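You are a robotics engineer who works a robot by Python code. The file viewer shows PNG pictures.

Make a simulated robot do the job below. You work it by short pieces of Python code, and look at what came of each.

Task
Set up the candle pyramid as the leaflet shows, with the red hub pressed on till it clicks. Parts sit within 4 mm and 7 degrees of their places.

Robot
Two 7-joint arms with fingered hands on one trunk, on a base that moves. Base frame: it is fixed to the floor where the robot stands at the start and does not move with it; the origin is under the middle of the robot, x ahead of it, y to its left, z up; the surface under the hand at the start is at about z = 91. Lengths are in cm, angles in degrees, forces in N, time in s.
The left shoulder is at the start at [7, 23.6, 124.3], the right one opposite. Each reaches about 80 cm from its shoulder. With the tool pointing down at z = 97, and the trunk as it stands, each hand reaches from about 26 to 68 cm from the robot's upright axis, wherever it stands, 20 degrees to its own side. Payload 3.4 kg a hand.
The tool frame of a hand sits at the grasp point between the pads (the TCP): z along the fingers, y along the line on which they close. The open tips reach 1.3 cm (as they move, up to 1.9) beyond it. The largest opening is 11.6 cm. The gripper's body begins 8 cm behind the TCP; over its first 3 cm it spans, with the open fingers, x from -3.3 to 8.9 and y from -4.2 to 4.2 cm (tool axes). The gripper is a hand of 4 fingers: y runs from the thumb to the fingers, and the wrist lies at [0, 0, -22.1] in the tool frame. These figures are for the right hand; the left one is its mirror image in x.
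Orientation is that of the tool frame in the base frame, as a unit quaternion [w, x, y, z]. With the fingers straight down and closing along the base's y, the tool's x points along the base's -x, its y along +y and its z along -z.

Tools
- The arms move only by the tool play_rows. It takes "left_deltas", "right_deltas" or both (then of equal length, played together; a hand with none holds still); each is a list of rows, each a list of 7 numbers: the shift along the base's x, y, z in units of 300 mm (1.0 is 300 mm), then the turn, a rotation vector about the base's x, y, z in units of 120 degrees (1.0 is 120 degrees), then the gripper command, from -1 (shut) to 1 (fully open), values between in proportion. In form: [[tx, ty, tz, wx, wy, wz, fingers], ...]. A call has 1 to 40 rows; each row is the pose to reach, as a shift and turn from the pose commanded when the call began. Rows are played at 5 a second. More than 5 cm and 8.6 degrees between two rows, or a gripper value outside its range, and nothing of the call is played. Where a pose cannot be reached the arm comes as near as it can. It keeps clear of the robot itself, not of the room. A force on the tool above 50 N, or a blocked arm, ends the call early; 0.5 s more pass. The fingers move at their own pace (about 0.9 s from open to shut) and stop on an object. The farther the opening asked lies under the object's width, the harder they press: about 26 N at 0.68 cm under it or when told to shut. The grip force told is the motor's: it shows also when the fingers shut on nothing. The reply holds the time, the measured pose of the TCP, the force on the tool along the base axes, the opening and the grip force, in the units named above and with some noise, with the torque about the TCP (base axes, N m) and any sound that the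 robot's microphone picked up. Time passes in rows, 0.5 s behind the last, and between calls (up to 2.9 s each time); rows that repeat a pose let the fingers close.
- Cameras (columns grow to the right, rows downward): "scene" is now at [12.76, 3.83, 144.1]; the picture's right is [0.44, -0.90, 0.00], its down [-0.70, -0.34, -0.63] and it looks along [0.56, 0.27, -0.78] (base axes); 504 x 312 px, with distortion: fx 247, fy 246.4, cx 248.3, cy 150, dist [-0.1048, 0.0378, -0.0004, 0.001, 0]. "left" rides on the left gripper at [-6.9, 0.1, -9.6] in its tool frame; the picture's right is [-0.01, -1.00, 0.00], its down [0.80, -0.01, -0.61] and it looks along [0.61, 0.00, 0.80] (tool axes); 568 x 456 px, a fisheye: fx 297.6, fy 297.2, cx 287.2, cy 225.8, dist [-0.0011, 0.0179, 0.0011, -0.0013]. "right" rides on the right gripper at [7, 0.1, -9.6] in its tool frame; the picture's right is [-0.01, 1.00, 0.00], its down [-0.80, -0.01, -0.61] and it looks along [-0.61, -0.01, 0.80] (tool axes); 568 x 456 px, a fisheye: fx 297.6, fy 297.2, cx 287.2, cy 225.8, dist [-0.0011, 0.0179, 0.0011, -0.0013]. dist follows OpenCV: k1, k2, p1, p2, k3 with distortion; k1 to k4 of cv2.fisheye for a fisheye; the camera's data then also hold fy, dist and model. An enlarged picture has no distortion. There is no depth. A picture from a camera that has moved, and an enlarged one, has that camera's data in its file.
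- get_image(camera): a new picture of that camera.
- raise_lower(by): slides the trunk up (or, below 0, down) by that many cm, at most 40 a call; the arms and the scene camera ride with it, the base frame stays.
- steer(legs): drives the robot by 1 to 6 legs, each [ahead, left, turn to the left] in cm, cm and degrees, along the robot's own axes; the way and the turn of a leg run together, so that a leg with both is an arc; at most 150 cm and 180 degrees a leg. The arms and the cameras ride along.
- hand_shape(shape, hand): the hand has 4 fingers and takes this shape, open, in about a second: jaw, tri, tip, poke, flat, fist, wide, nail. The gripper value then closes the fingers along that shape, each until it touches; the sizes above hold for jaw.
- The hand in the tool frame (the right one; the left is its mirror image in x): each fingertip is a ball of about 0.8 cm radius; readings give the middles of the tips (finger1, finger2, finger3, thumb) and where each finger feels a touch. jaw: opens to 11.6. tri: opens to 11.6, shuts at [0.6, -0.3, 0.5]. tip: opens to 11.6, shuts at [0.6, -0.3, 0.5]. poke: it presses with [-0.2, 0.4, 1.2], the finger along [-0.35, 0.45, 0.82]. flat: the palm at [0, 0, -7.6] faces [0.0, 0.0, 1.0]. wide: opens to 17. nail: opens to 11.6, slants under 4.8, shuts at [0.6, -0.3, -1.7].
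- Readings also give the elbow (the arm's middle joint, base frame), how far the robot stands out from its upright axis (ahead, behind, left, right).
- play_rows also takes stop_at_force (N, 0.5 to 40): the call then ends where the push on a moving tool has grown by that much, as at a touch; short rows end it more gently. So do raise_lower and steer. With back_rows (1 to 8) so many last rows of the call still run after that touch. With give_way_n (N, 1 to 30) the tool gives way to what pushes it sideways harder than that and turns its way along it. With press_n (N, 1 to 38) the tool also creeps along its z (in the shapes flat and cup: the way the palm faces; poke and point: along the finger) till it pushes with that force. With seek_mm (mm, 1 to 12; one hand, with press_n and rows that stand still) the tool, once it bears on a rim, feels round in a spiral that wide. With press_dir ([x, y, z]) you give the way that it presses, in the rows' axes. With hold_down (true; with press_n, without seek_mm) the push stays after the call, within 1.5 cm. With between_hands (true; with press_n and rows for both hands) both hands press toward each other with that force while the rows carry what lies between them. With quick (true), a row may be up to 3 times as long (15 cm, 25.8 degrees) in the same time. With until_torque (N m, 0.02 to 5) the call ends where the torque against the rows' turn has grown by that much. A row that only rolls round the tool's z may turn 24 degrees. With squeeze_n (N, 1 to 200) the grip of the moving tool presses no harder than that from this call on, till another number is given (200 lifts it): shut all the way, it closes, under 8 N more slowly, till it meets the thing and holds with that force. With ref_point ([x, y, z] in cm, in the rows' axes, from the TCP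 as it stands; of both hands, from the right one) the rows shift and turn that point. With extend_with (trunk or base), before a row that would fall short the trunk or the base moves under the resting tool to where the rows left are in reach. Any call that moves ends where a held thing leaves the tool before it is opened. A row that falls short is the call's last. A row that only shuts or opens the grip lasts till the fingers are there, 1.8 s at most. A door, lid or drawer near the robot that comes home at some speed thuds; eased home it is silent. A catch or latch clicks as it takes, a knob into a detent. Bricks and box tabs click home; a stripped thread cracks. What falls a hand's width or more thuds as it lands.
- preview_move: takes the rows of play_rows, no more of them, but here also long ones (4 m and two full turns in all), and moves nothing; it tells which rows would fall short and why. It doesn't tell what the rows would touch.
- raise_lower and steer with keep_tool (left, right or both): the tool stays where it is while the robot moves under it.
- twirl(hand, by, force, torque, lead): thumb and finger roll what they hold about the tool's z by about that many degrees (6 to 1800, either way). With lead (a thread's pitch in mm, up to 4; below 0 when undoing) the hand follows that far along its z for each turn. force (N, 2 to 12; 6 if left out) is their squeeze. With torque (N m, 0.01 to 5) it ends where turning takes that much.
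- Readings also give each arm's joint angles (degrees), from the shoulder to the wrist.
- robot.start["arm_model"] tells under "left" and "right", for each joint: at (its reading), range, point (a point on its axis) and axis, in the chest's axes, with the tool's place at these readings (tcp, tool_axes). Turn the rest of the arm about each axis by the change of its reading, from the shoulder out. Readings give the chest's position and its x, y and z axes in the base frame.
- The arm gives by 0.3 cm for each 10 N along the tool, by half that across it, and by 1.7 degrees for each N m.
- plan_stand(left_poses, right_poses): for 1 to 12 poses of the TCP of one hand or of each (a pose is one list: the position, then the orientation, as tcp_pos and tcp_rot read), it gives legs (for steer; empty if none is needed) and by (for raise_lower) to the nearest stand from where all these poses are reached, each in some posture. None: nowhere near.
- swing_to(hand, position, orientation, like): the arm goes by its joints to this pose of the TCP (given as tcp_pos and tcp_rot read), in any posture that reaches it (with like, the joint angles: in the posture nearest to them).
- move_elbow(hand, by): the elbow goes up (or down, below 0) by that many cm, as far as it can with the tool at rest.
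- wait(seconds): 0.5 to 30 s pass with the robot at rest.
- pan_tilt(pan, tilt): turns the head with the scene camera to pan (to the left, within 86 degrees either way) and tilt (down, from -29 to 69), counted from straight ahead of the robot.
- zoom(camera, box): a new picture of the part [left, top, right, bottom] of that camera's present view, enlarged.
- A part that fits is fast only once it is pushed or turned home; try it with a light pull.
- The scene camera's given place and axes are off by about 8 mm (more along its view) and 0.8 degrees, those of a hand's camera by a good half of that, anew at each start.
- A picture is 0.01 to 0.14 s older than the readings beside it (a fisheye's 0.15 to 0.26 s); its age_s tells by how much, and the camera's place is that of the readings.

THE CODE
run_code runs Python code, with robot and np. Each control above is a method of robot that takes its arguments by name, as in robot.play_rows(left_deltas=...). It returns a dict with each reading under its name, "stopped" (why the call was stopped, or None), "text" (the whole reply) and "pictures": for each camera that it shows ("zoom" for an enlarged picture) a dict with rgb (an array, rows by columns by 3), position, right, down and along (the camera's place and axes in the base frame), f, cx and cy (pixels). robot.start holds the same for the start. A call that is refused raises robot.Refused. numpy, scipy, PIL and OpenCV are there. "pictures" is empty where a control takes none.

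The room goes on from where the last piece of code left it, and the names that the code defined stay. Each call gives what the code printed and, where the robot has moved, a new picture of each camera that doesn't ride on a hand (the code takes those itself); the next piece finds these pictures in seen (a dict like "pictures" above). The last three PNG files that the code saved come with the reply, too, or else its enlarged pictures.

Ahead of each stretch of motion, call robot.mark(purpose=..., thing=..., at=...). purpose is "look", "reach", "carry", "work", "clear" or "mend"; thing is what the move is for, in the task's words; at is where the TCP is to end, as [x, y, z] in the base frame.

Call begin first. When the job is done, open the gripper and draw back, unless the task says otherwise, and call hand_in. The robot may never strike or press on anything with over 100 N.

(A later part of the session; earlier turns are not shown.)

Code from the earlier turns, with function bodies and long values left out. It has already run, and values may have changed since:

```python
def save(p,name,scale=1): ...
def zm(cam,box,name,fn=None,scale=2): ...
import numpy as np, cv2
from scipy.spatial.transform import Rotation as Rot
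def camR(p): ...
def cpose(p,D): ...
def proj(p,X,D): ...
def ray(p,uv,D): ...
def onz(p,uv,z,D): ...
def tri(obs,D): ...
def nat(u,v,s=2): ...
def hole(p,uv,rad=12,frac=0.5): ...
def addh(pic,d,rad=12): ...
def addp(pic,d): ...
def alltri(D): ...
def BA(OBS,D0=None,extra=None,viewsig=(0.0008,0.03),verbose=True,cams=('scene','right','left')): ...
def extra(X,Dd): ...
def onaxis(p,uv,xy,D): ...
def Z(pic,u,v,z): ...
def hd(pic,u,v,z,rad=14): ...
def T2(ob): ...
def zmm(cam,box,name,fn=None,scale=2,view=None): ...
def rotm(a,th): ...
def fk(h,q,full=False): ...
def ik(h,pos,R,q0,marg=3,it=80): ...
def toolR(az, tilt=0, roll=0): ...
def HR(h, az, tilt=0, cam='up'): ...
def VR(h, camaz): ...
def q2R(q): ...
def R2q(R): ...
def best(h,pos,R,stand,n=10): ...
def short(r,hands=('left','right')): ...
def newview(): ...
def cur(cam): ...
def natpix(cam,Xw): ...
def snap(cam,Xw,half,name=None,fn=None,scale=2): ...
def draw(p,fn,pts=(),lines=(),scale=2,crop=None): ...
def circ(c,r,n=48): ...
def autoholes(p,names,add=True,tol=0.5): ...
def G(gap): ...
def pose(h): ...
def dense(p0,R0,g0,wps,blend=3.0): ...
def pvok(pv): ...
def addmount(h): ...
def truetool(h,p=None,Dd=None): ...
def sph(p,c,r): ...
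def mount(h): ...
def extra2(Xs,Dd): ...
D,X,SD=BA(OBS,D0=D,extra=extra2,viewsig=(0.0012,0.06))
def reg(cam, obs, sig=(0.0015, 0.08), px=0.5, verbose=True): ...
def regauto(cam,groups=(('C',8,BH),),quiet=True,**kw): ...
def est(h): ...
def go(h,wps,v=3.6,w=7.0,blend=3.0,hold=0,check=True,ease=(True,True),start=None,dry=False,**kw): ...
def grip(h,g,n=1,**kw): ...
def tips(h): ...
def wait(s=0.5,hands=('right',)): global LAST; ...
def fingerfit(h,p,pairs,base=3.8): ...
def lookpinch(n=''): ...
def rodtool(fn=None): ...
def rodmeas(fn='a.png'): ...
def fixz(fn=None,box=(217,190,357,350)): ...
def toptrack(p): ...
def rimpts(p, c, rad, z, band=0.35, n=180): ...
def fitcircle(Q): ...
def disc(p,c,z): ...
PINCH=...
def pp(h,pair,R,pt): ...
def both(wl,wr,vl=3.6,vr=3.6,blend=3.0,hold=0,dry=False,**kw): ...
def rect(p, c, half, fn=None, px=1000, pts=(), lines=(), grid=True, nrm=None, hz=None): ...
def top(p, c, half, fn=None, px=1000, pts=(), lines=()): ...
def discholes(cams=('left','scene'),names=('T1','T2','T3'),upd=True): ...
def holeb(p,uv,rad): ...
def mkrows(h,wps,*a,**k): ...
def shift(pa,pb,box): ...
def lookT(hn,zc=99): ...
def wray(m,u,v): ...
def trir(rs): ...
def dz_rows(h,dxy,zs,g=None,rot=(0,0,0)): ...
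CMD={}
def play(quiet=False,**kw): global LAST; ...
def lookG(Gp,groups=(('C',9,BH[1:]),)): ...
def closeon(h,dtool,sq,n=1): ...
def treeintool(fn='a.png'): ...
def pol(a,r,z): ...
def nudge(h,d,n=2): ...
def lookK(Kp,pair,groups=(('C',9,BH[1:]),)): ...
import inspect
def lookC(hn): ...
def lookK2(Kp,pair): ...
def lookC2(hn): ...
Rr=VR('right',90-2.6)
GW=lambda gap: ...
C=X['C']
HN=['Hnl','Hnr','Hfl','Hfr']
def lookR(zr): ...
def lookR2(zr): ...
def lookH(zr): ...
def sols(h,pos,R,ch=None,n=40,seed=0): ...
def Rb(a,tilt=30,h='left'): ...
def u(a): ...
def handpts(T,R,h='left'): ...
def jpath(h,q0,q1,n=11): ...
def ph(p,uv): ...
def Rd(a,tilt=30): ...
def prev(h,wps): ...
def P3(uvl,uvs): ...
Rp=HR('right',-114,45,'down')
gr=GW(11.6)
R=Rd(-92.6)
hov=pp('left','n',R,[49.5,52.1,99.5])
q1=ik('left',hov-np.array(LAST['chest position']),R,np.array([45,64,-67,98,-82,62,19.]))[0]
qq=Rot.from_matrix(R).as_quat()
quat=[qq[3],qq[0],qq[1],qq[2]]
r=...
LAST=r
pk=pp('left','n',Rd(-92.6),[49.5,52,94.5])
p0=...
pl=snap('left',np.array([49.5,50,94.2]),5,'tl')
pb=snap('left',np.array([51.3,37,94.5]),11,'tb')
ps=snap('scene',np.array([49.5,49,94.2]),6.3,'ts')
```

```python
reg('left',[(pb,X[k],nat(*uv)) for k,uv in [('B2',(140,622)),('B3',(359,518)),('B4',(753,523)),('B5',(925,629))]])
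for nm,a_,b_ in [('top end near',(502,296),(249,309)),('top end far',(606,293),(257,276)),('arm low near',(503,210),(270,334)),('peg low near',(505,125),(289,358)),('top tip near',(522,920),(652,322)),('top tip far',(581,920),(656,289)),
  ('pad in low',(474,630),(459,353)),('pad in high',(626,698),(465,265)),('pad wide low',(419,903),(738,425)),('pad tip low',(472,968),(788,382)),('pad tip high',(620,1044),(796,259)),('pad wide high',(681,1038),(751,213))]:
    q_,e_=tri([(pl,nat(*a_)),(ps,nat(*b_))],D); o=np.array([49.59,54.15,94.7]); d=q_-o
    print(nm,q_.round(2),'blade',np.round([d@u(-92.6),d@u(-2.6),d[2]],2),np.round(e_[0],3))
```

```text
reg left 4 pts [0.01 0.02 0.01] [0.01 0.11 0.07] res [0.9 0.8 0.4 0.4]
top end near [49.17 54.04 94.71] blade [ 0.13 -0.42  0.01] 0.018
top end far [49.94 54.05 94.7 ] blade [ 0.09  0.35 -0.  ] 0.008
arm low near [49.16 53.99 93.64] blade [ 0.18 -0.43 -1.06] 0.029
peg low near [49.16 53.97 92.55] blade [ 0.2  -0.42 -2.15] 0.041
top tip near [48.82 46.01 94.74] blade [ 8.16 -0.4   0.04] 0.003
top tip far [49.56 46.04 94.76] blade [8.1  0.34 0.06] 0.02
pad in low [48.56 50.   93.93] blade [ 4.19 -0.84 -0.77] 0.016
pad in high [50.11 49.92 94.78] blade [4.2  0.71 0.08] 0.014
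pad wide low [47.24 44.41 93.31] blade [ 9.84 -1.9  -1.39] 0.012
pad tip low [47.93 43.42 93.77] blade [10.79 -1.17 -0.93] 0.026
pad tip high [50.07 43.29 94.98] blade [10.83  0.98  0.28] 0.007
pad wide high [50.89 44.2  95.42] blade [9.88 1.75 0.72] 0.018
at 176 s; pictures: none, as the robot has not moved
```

```python
from scipy.ndimage import map_coordinates, gaussian_filter
from scipy.optimize import least_squares
def edgefit(items,x0,sig,search=(10,6,4,3),verbose=False,minstep=6):
    # items: list of (picture, channel image, segfn); segfn(x)-> (A,B,IN) arrays of sample point, tangent point, inside point
    x=np.array(x0,float); x0=x.copy(); sig=np.array(sig,float)
    for s in search:
        obs=[]
        for p,ch,fn in items:
            A,B,I=fn(x); a=proj(p,A,D); b=proj(p,B,D); i_=proj(p,I,D)
            t=b-a; t/=np.linalg.norm(t,axis=1)[:,None]; n=np.c_[-t[:,1],t[:,0]]
            n*=np.sign(np.sum(n*(i_-a),1))[:,None]
            ks=np.arange(-s-1,s+1.01,0.5); Q=a[:,None,:]+ks[None,:,None]*n[:,None,:]
            pr=map_coordinates(ch,[Q[...,1],Q[...,0]],order=1,mode='nearest')
            gr=(pr[:,4:]-pr[:,:-4])/2; kk=ks[2:-2]
            sc=gr*np.exp(-0.5*(kk/(s*1.0))**2)[None]
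            j=np.argmax(sc,1); jj=np.clip(j,1,len(kk)-2); ar=np.arange(len(j))
            g0,g1,g2=gr[ar,jj-1],gr[ar,jj],gr[ar,jj+1]; den=g0-2*g1+g2
            off=kk[jj]+np.clip(np.where(den<-1e-6,0.5*(g0-g2)/np.where(den<-1e-6,den,-1),0),-1,1)*0.5
            H,W=ch.shape; ok=(g1>minstep/2)&(j>0)&(j<len(kk)-1)&(a[:,0]>3)&(a[:,0]<W-4)&(a[:,1]>3)&(a[:,1]<H-4)
            obs.append((p,fn,a+off[:,None]*n,n,ok))
        def res(x):
            out=[]
            for p,fn,e,n,ok in obs: out.append(np.sum((proj(p,fn(x)[0],D)-e)*n,1)[ok]/0.5)
            return np.concatenate(out+[(x-x0)/sig])
        so=least_squares(res,x,loss='cauchy',f_scale=max(1.0,s/3),x_scale=sig); x=so.x
    rr=res(x)[:-len(x)]*0.5; J=so.jac; sd=np.sqrt(np.diag(np.linalg.inv(J.T@J)))
    return x,dict(n=len(rr),inl=int((abs(rr)<1).sum()),med=float(np.median(abs(rr)).round(2)),sd=sd.round(3))
def samp(segs,step=0.12):
    A=[];B=[];I=[]
    for a,b,i in segs:
        a,b,i=map(lambda v:np.array(v,float),(a,b,i)); L=np.linalg.norm(b-a); n=max(2,int(L/step))
        for s in np.linspace(0.12,0.88,n) if L<1.5 else np.linspace(0.04,0.96,n):
            q=a+(b-a)*s; A.append(q); B.append(q+(b-a)/L*0.05); I.append(q+i*0.1)
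    return np.array(A),np.array(B),np.array(I)
def Rypr(x): return Rot.from_euler('ZYX',x[3:6],degrees=True).as_matrix()
c30,s30=np.cos(np.radians(30)),np.sin(np.radians(30))
def padp(x,w,t=0.11): return np.array([x,w*c30-t*s30,-0.5+w*s30+t*c30])
PEG=2.15
BSEG=[((0,-.4,-PEG),(0,.4,-PEG),(0,0,1)),((0,-.4,-PEG),(0,-.4,-1.05),(0,1,0)),((0,.4,-PEG),(0,.4,-1.05),(0,-1,0)),
      ((0,-.4,-.95),(0,-.4,-.1),(0,1,0)),((0,.4,-.95),(0,.4,-.1),(0,-1,0)),((0.02,-.35,-0.02),(0.02,.35,-0.02),(1,0,0)),
      ((0.1,-.4,-.05),(3.6,-.4,-.05),(0,1,0)),((0.1,.4,-.05),(3.6,.4,-.05),(0,-1,0)),((8,-.35,-0.02),(8,.35,-0.02),(-1,0,0)),
      (padp(4.1,-.9),padp(9.75,-2.1),(0,1,0)),(padp(9.75,-2.1),padp(10.7,-1.25),(-1,1,0)),(padp(10.7,-1.25),padp(10.7,1.25),(-1,0,0)),(padp(10.7,1.25),padp(9.75,2.1),(-1,-1,0)),(padp(4.1,.9,-.11),padp(9.75,2.1,-.11),(0,-1,0))]
BS=samp(BSEG,0.15)
def bladefn(x): R=Rypr(x); return tuple(v@R.T+x[:3] for v in BS)
def bladelines(x): R=Rypr(x); return [np.array([a,b],float)@R.T+x[:3] for a,b,_ in BSEG]
def chan(p,k,sgn=1,s=0.8): return gaussian_filter(sgn*p['rgb'][...,k].astype(float),s)
xb,info=edgefit([(pl,chan(pl,1),bladefn)],[49.56,54.05,94.75,-92.6,0,0],[.2,.2,.2,2,1,1]); print(xb.round(3),info)
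draw(pl,'a.png',lines=bladelines(xb))
draw(ps,'b.png',lines=bladelines(xb))
```

```text
[ 49.548  54.123  94.979 -92.621   0.822  -0.272] {'n': 187, 'inl': 184, 'med': 0.15, 'sd': array([0.002, 0.015, 0.034, 0.019, 0.15 , 0.116])}
at 176 s; pictures: a.png, b.png
```

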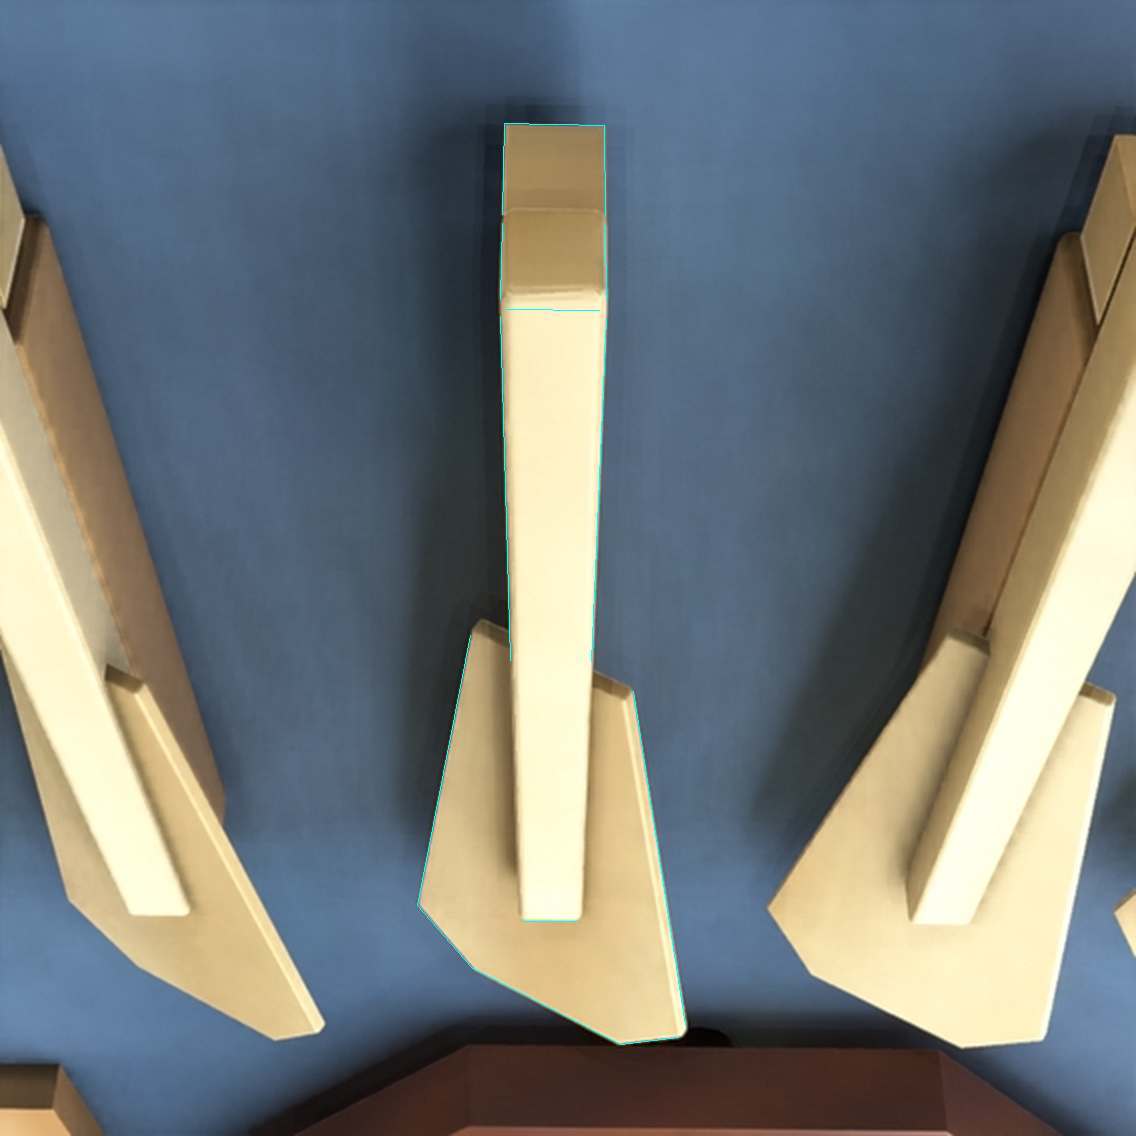

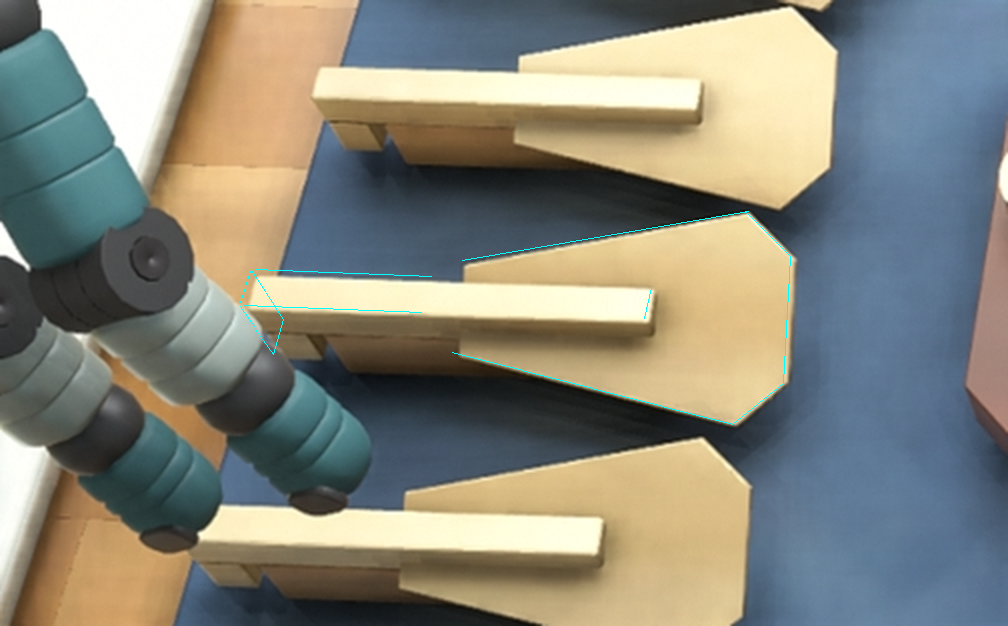

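```python
PINCH['left','n']=np.array([-1.9,0,0.45])
t,R=truetool('left'); print(t.round(2),R.round(3))
E3=np.array([49.55,54.05,94.74])
want=E3+2.0*u(-92.6)+[0,0,-0.43]
d=want-(t+R@PINCH['left','n']); print(d.round(2))
gb=G(2.4)
rows=[[d[0]/30*min(1,3*s),d[1]/30*min(1,3*s),d[2]/30*s,0,0,0,gb] for s in (0.05,0.15,0.32,0.53,0.75,0.92,1,1,1)]
r=play(left_deltas=rows,squeeze_n=4); print(r['left_fingertips'])
t,R=truetool('left'); pin=t+R@PINCH['left','n']; print('pinch',pin.round(2),'want',want.round(2))
pl=snap('left',want+[0,-1.0,0],4.5,'tl'); draw(pl,'a.png',lines=[sph(pl,c,0.8) for c in tips('left')]+bladelines(np.array([*E3,-92.6,0,0])))
ps=snap('scene',want+[0,-1.5,0],4.5,'ts'); draw(ps,'b.png',lines=[sph(ps,c,0.8) for c in tips('left')]+bladelines(np.array([*E3,-92.6,0,0])))
```

```text
[ 49.42  50.6  100.9 ] [[-0.039 -0.999 -0.022]
 [-0.865  0.045 -0.499]
 [ 0.5   -0.    -0.866]]
[-0.02  0.03 -5.25]
  left read-cmd [ 0.02  0.1  -0.03]
t=178.2 stop=None
 left pos [49.43, 50.79, 95.53] z [-0.021 -0.501 -0.865] x [-0.04  -0.864  0.501] F [-0.8, 0.1, 0.0] T [0.02, 0.01, 0.0] gap 2.35 grip 0.0 q [43.5, 64.0, -65.4, 97.6, -82.1, 62.2, 18.4]
 extra: left_mean force: [0.19, 0.1, -0.38] | right_mean force: [-0.04, 0.33, 0.02] | left joints allow a turn about the tool's z of: [190.0, -150.0]
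 chest [6.36, 27.91, 133.39] base [6.1, 28.01, -0.3]
[[-1.97, 2.06, 0.49], [1.95, 1.96, 0.56], [1.98, -2.0, 0.54], [-1.85, -1.97, 0.52]]
pinch [49.51 52.1  94.21] want [49.46 52.05 94.31]
at 178 s; pictures: scene, a.png, b.png
```

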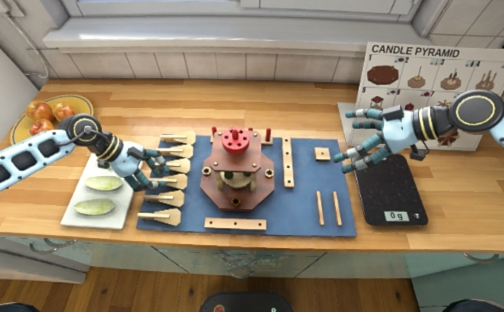

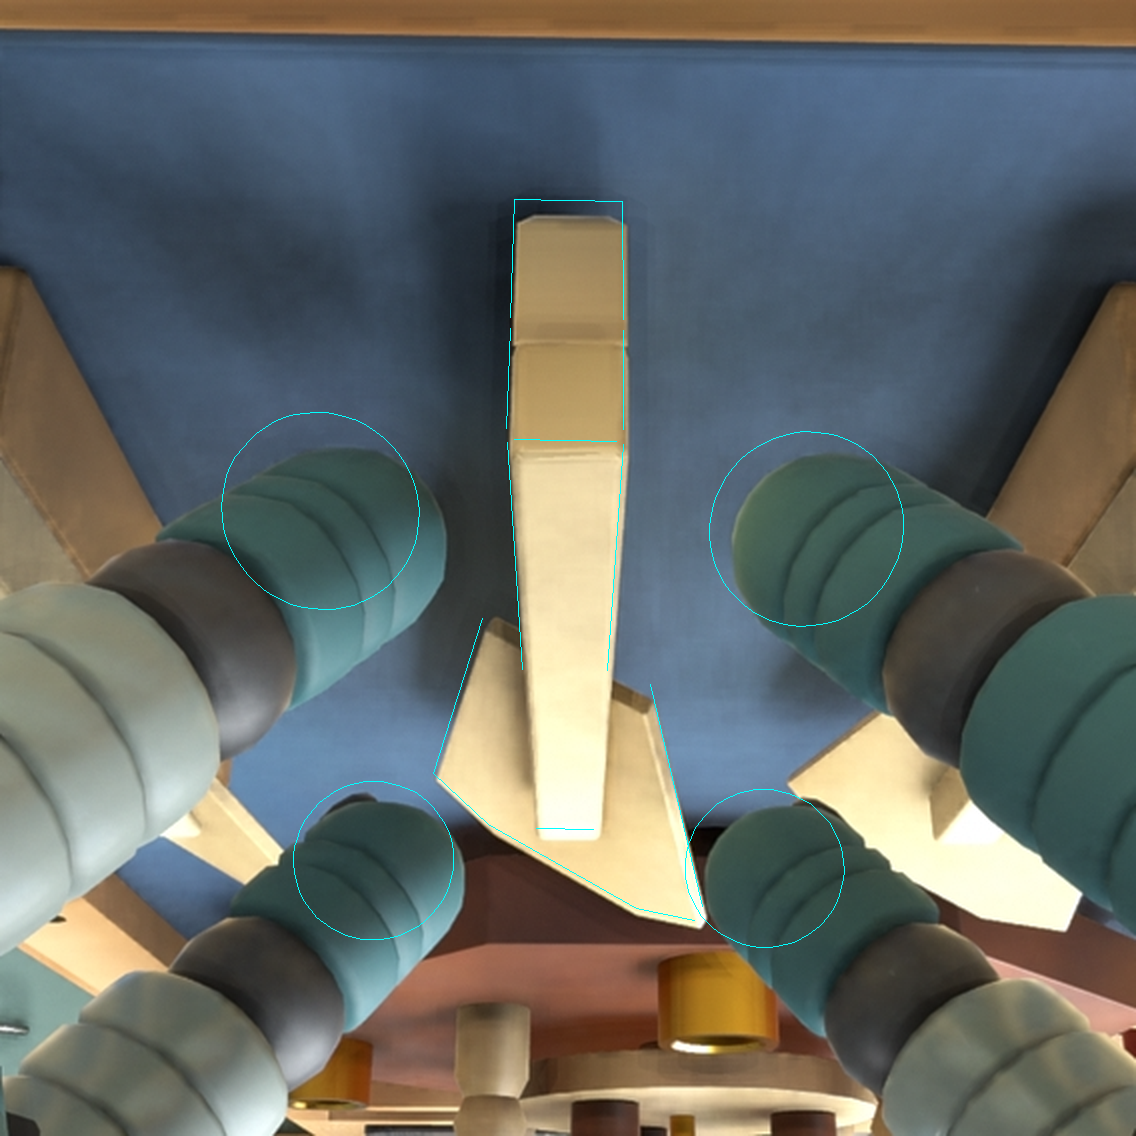

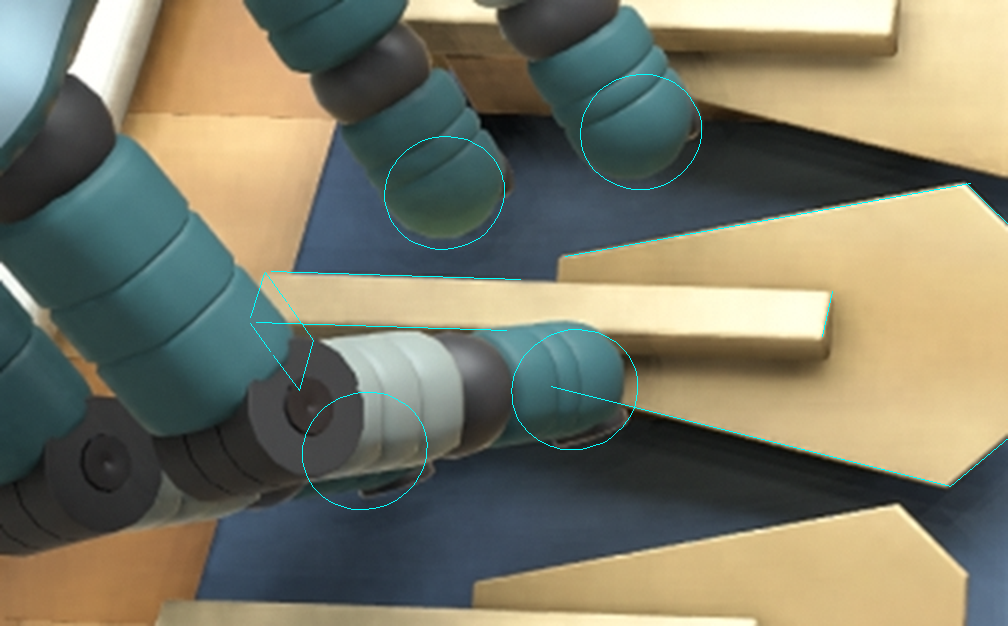

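```python
r=closeon('left',(0,0.17,0),7)
pl=snap('left',want+[0,-1.0,0],4.5,'tl'); draw(pl,'a.png',lines=bladelines(np.array([*E3,-92.6,0,0])))
ps=snap('scene',want+[0,-1.5,0],4.5,'ts'); draw(ps,'b.png',lines=bladelines(np.array([*E3,-92.6,0,0])))
```

```text
left read-cmd [-0.   -0.01  0.01]
t=179.8 stop=None
 left pos [49.24, 50.69, 95.57] z [-0.021 -0.501 -0.865] x [-0.04  -0.864  0.501] F [0.3, -0.2, -0.8] T [0.0, -0.06, 0.01] gap 0.15 grip 6.3 q [43.3, 64.3, -65.4, 98.0, -82.2, 62.0, 18.6]
 extra: left_touch: [[-1.88, 0.5, 0.53], -, -, [-1.91, -0.34, 0.53]] | left joints allow a turn about the tool's z of: [190.0, -150.0]
 chest [6.37, 27.91, 133.39] base [6.1, 28.01, -0.3]
[[-1.9, 1.09, 0.53], [1.92, 0.59, 0.39], [1.87, -0.7, 0.41], [-1.89, -0.91, 0.57]]
at 180 s; pictures: scene, a.png, b.png
```

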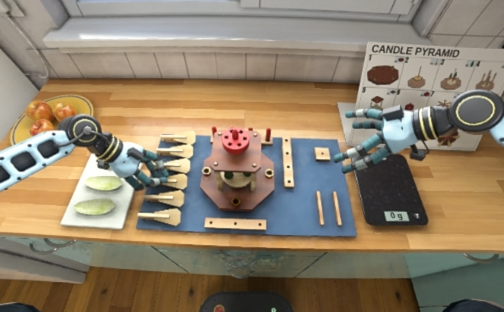

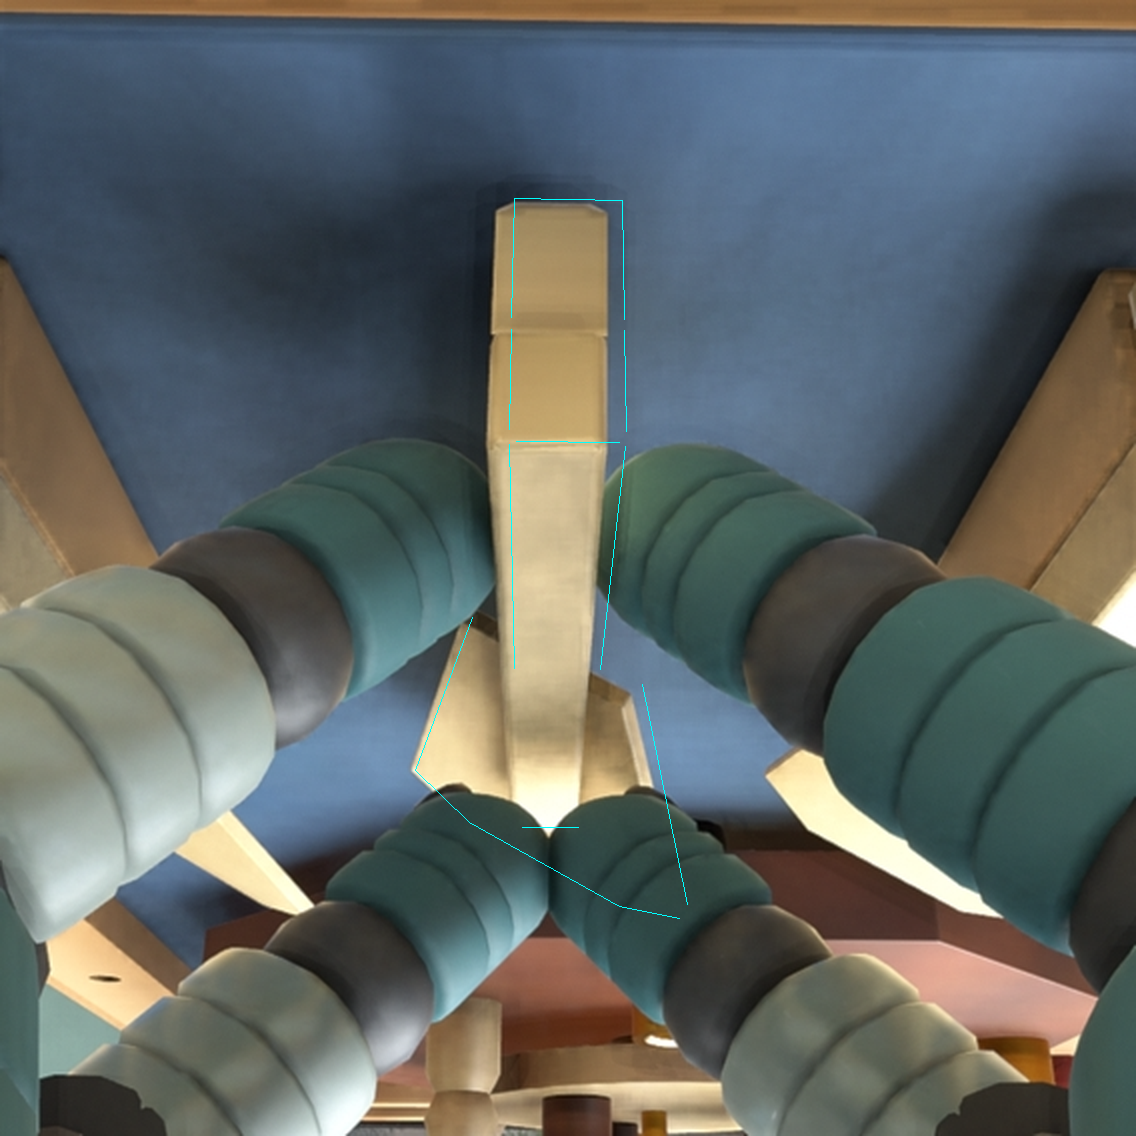

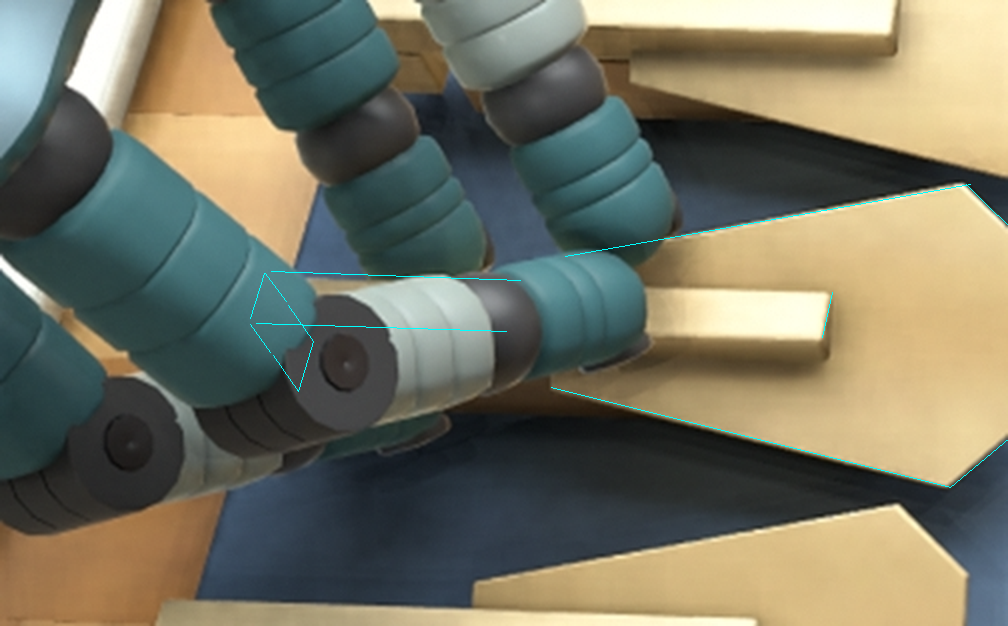

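```python
def hubseg(skip=(),a=0.43):
    S=[]
    for k in range(6):
        if k in skip: continue
        e=u(60*k); f=u(60*k+90); c=2.0*e
        for n_,t_ in ((e,f),(-e,f),(f,e),(-f,e)): S.append((c+a*n_-a*t_,c+a*n_+a*t_,-n_))
    return S
def mkhub(skip=()):
    HS=samp(hubseg(skip),0.12)
    def fn(x): R=Rypr(x); return tuple(v@R.T+x[:3] for v in HS)
    return fn
def hublines(x,skip=()): R=Rypr(x); return [np.array([a,b],float)@R.T+x[:3] for a,b,_ in hubseg(skip)]
xh0=np.array([C[0],C[1],110.6,-92.6,0,0])
ps=snap('scene',xh0[:3],4.5,'ts')
xh,info=edgefit([(ps,chan(ps,0,-1),mkhub())],xh0,[.15,.15,.3,5,.5,.5],search=(10,6,4,3)); print(xh.round(3),info)
draw(ps,'a.png',lines=hublines(xh))
pr=snap('right',xh0[:3],6,'tr'); m=rect(pr,xh0[:3],5,'b.png',hz=4,lines=hublines(xh))
```

```text
[ 5.11310e+01  2.99130e+01  1.10501e+02 -9.55640e+01 -4.70000e-02
  1.26000e-01] {'n': 159, 'inl': 158, 'med': 0.25, 'sd': array([0.043, 0.004, 0.056, 0.096, 0.171, 0.157])}
at 180 s; pictures: a.png, b.png
```

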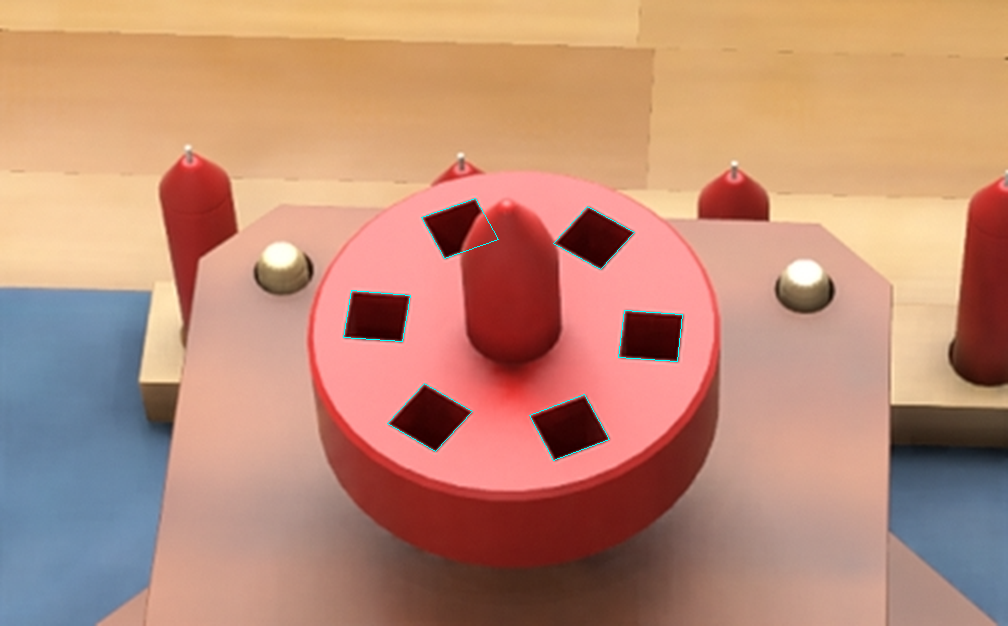

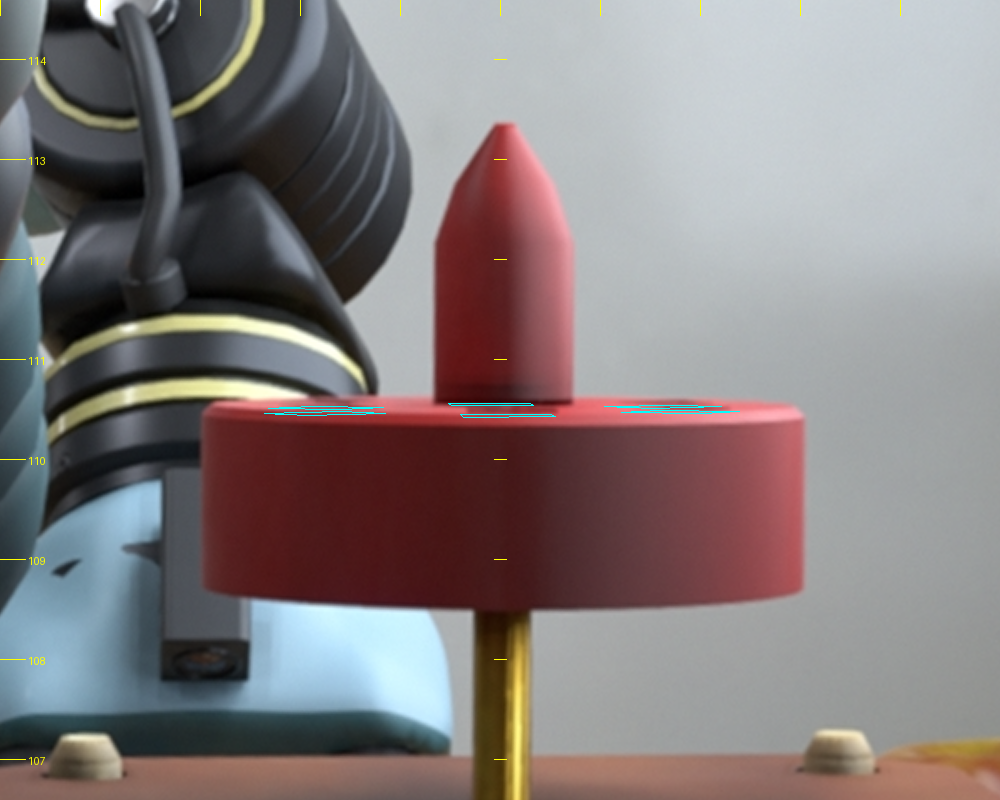

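```python
REF=snap('left',want+[0,-1.0,0],4.5,'ref')
p0,R0=pose('left'); pin_read=p0+R0@PINCH['left','n']; OFF=pin_read-np.array([49.36,52.0,94.3]); print(OFF.round(2))
HC=np.array([51.15,29.92,110.53]); a=-95.6
tgt=HC+3.48*u(a)+[0,0,2.6]
def PL(pt,a): return (pp('left','n',Rd(a),np.array(pt,float)+OFF),Rd(a),-1)
robot.mark(purpose="carry", thing="blade", at=PL(tgt-[0,0,2.05],a)[0].round(1).tolist())
r=go('left',[PL([49.36,52,99.5],-92.6),PL([49.6,49,111],-93),PL([50.3,42,116.3],-94),PL([tgt[0],tgt[1],116.3],a),PL(tgt,a)],v=3.0,blend=2.0,hold=3)
pl=snap('left',tgt+[0,2,-2],5,'tl'); draw(pl,'a.png')
pr=snap('right',tgt,6,'tr'); m=rect(pr,HC+2*u(a)+[0,0,1.5],4,'b.png',hz=3.5)
ps=snap('scene',HC+[0,-3,1],7,'ts'); draw(ps,'c.png')
```

```text
[-0.05  0.11 -0.07]
  left read-cmd [-0.11 -0.01  0.09]
t=184.9 stop=None
 left pos [50.54, 25.13, 114.52] z [-0.049 -0.493 -0.869] x [-0.086 -0.864  0.495] F [0.0, -0.3, -0.3] T [-0.02, -0.02, 0.0] gap 0.08 grip 7.3 q [71.5, 28.3, -67.7, 100.4, -90.2, 79.2, 61.8]
 extra: left_mean force: [-0.1, -0.05, 0.03] | left_touch: [[-1.83, 0.5, 0.49], -, -, [-1.81, -0.31, 0.59]] | right_mean force: [0.01, 0.01, 0.01] | left joints allow a turn about the tool's z of: [230.0, -110.0]
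 chest [6.4, 27.7, 133.38] base [6.1, 28.01, -0.3]
at 185 s; pictures: scene, a.png, b.png, c.png
```

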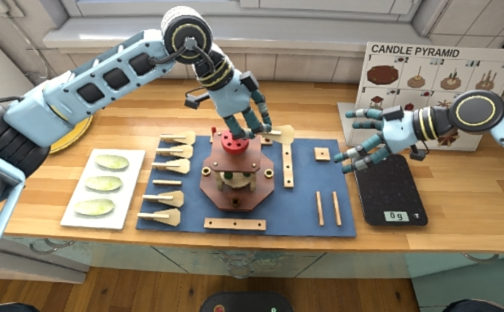

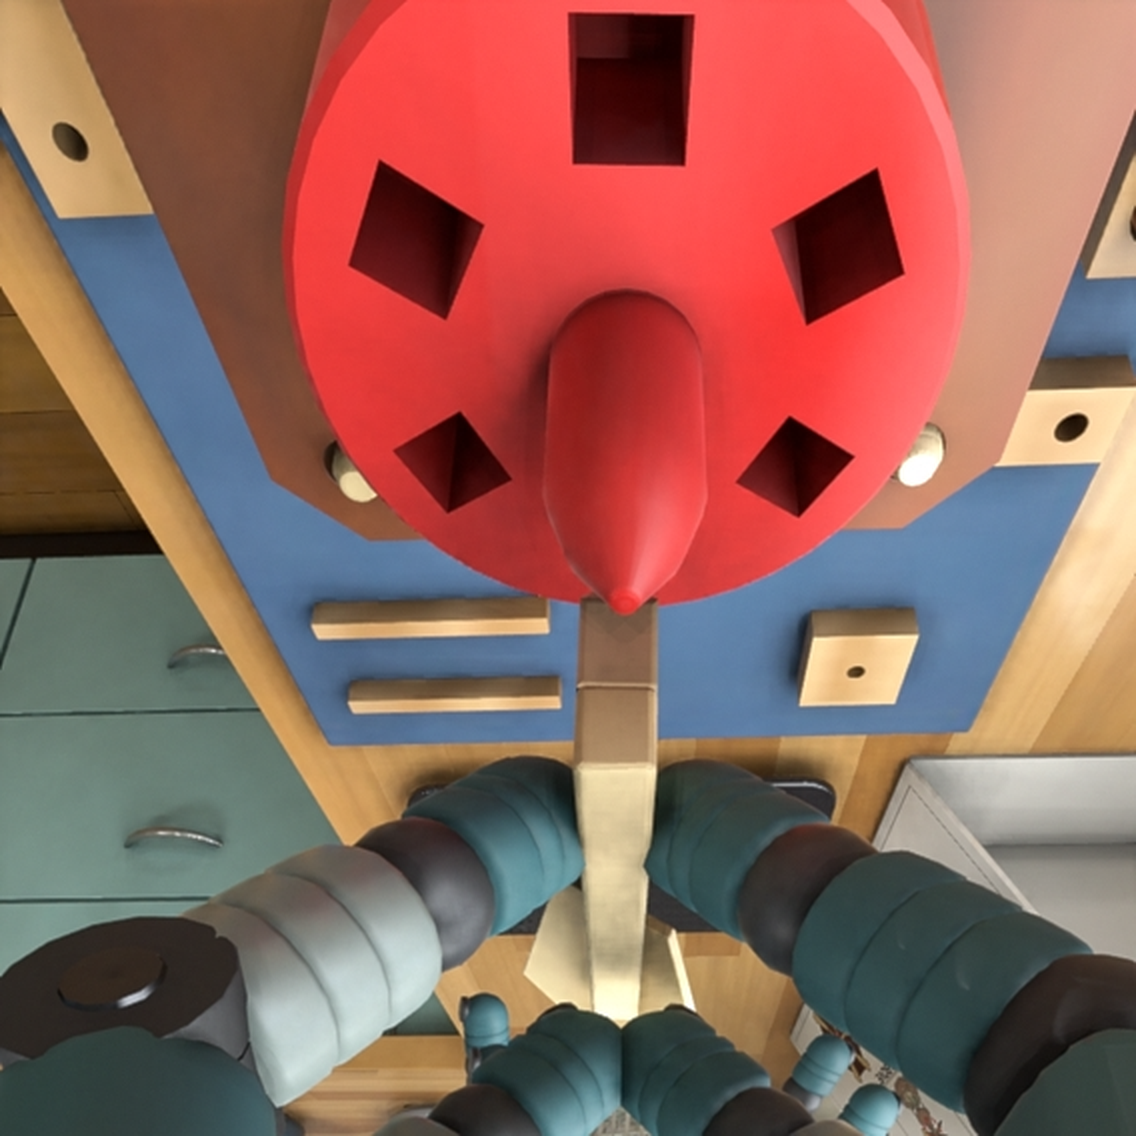

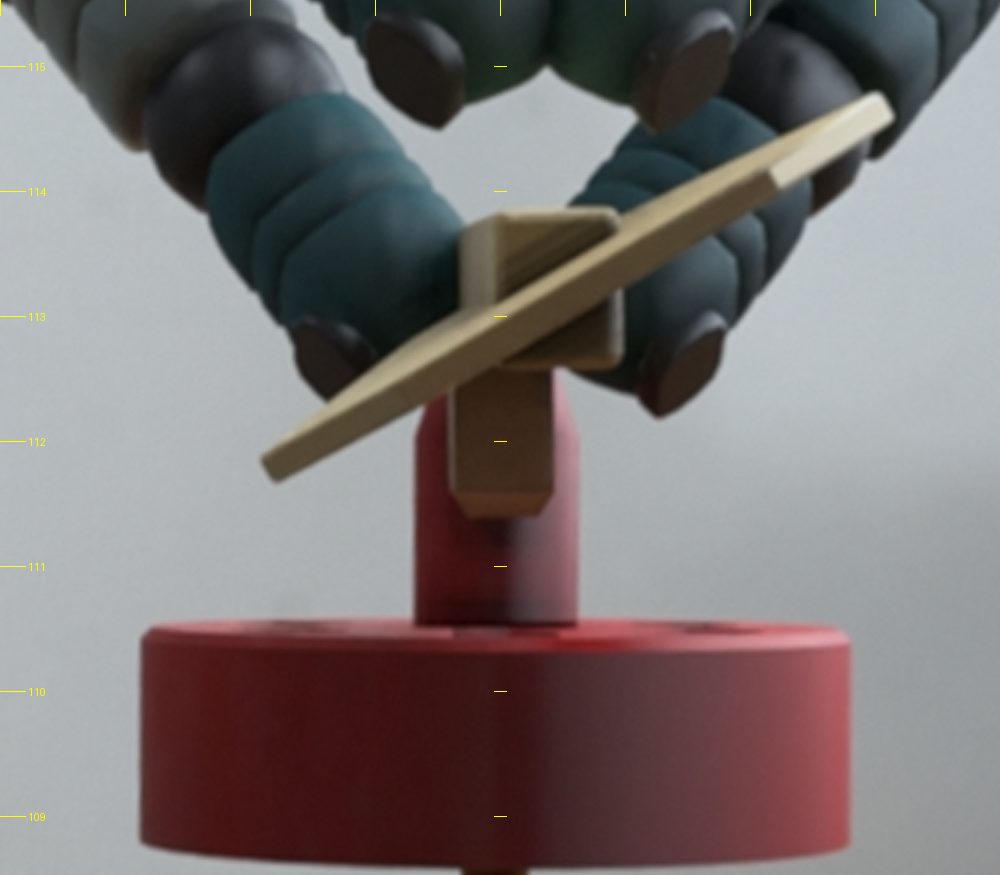

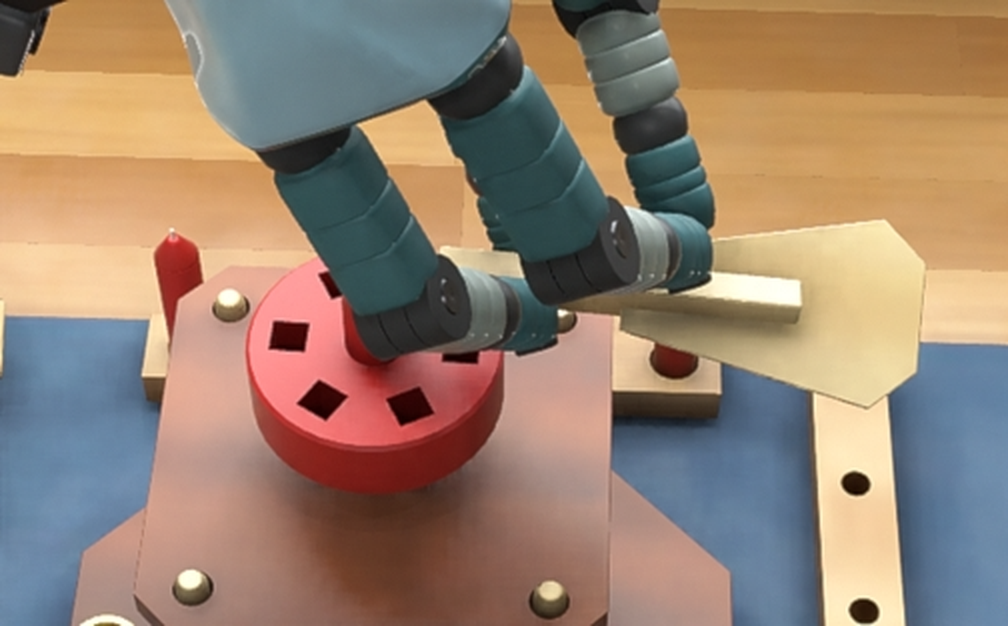

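```python
BSEG=[((0.1,-.4,-2.0),(0.1,-.4,-1.15),(0,1,0)),((0.1,.4,-2.0),(0.1,.4,-1.15),(0,-1,0)),
      ((0,-.4,-.93),(0,-.4,-.1),(0,1,0)),((0,.4,-.93),(0,.4,-.1),(0,-1,0)),((0.03,-.33,-0.03),(0.03,.33,-0.03),(1,0,0)),
      ((0.0,-.33,-.97),(0.0,.33,-.97),(0,0,1)),
      ((2.9,-.4,-.05),(3.8,-.4,-.05),(0,1,0)),((2.9,.4,-.05),(3.8,.4,-.05),(0,-1,0)),
      (padp(5.3,-1.155),padp(9.75,-2.1),(0,1,0)),(padp(9.75,-2.1),padp(10.3,-1.61),(-1,1,0)),(padp(4.1,.9,-.11),padp(6.3,1.367,-.11),(0,-1,0))]
BS=samp(BSEG,0.1)
PEGL=[[(.1,-.4,-1),(.1,-.4,-2),(.2,-.3,-2.2),(.2,.3,-2.2),(.1,.4,-2),(.1,.4,-1)],[(.1,-.4,-2),(.1,.4,-2)]]
def bladelines(x): R=Rypr(x); return [np.array([a,b],float)@R.T+x[:3] for a,b,_ in BSEG]+[np.array(l)@R.T+x[:3] for l in PEGL]
xh,info=edgefit([(pl,chan(pl,0,-1),mkhub((0,)))],[*HC,a,0,0],[.3,.3,.3,3,.7,.7],search=(24,12,6,3,2)); print(xh.round(3),info)
t,R=truetool('left'); pin=t+R@PINCH['left','n']; print('pinch',pin.round(2))
xb0=np.array([*(pin-2.0*u(a)+[0,0,0.45]),a,0,0])
def rel(xh,xb):
    Rh,Rb_=Rypr(xh),Rypr(xb); tip=Rb_@[0.5,0,-2.2]+xb[:3]
    return Rh.T@(tip-xh[:3])-[2,0,0], Rot.from_matrix(Rh.T@Rb_).as_euler('ZYX',degrees=True)
xb,info=edgefit([(pl,chan(pl,1),bladefn)],xb0,[.3,.3,.3,2,2,2],search=(14,8,4,3)); print(xb.round(3),info,rel(xh,xb))
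xb2,info=edgefit([(pl,chan(pl,1),bladefn)],[xb[0],xb[1],xh[2]+3.145,*xb[3:]],[.3,.3,.005,2,2,2],search=(14,8,4,3)); print(xb2.round(3),info,rel(xh,xb2))
pz=snap('left',xb[:3]+2.5*u(a)+[0,0,-1],3,'tz')
draw(pl,'a.png',lines=hublines(xh)+bladelines(xb2)); draw(pz,'b.png',lines=bladelines(xb2))
```

```text
[ 5.13850e+01  3.03550e+01  1.10743e+02 -9.55590e+01  3.45000e-01
 -6.20000e-02] {'n': 140, 'inl': 140, 'med': 0.22, 'sd': array([0.002, 0.004, 0.006, 0.061, 0.116, 0.111])}
pinch [ 50.93  26.7  113.16]
[ 51.16   28.199 113.512 -95.864   1.849   0.586] {'n': 127, 'inl': 119, 'med': 0.32, 'sd': array([0.005, 0.055, 0.04 , 0.045, 0.09 , 0.254])} (array([0.59311349, 0.00477439, 0.56970232]), array([-0.30316062,  1.50425174,  0.65038582]))
[ 51.16   28.201 113.513 -95.864   1.852   0.593] {'n': 127, 'inl': 119, 'med': 0.32, 'sd': array([0.005, 0.054, 0.04 , 0.045, 0.09 , 0.252])} (array([0.591442  , 0.00493143, 0.57092069]), array([-0.30250866,  1.50722344,  0.65657044]))
at 185 s; pictures: a.png, b.png
```

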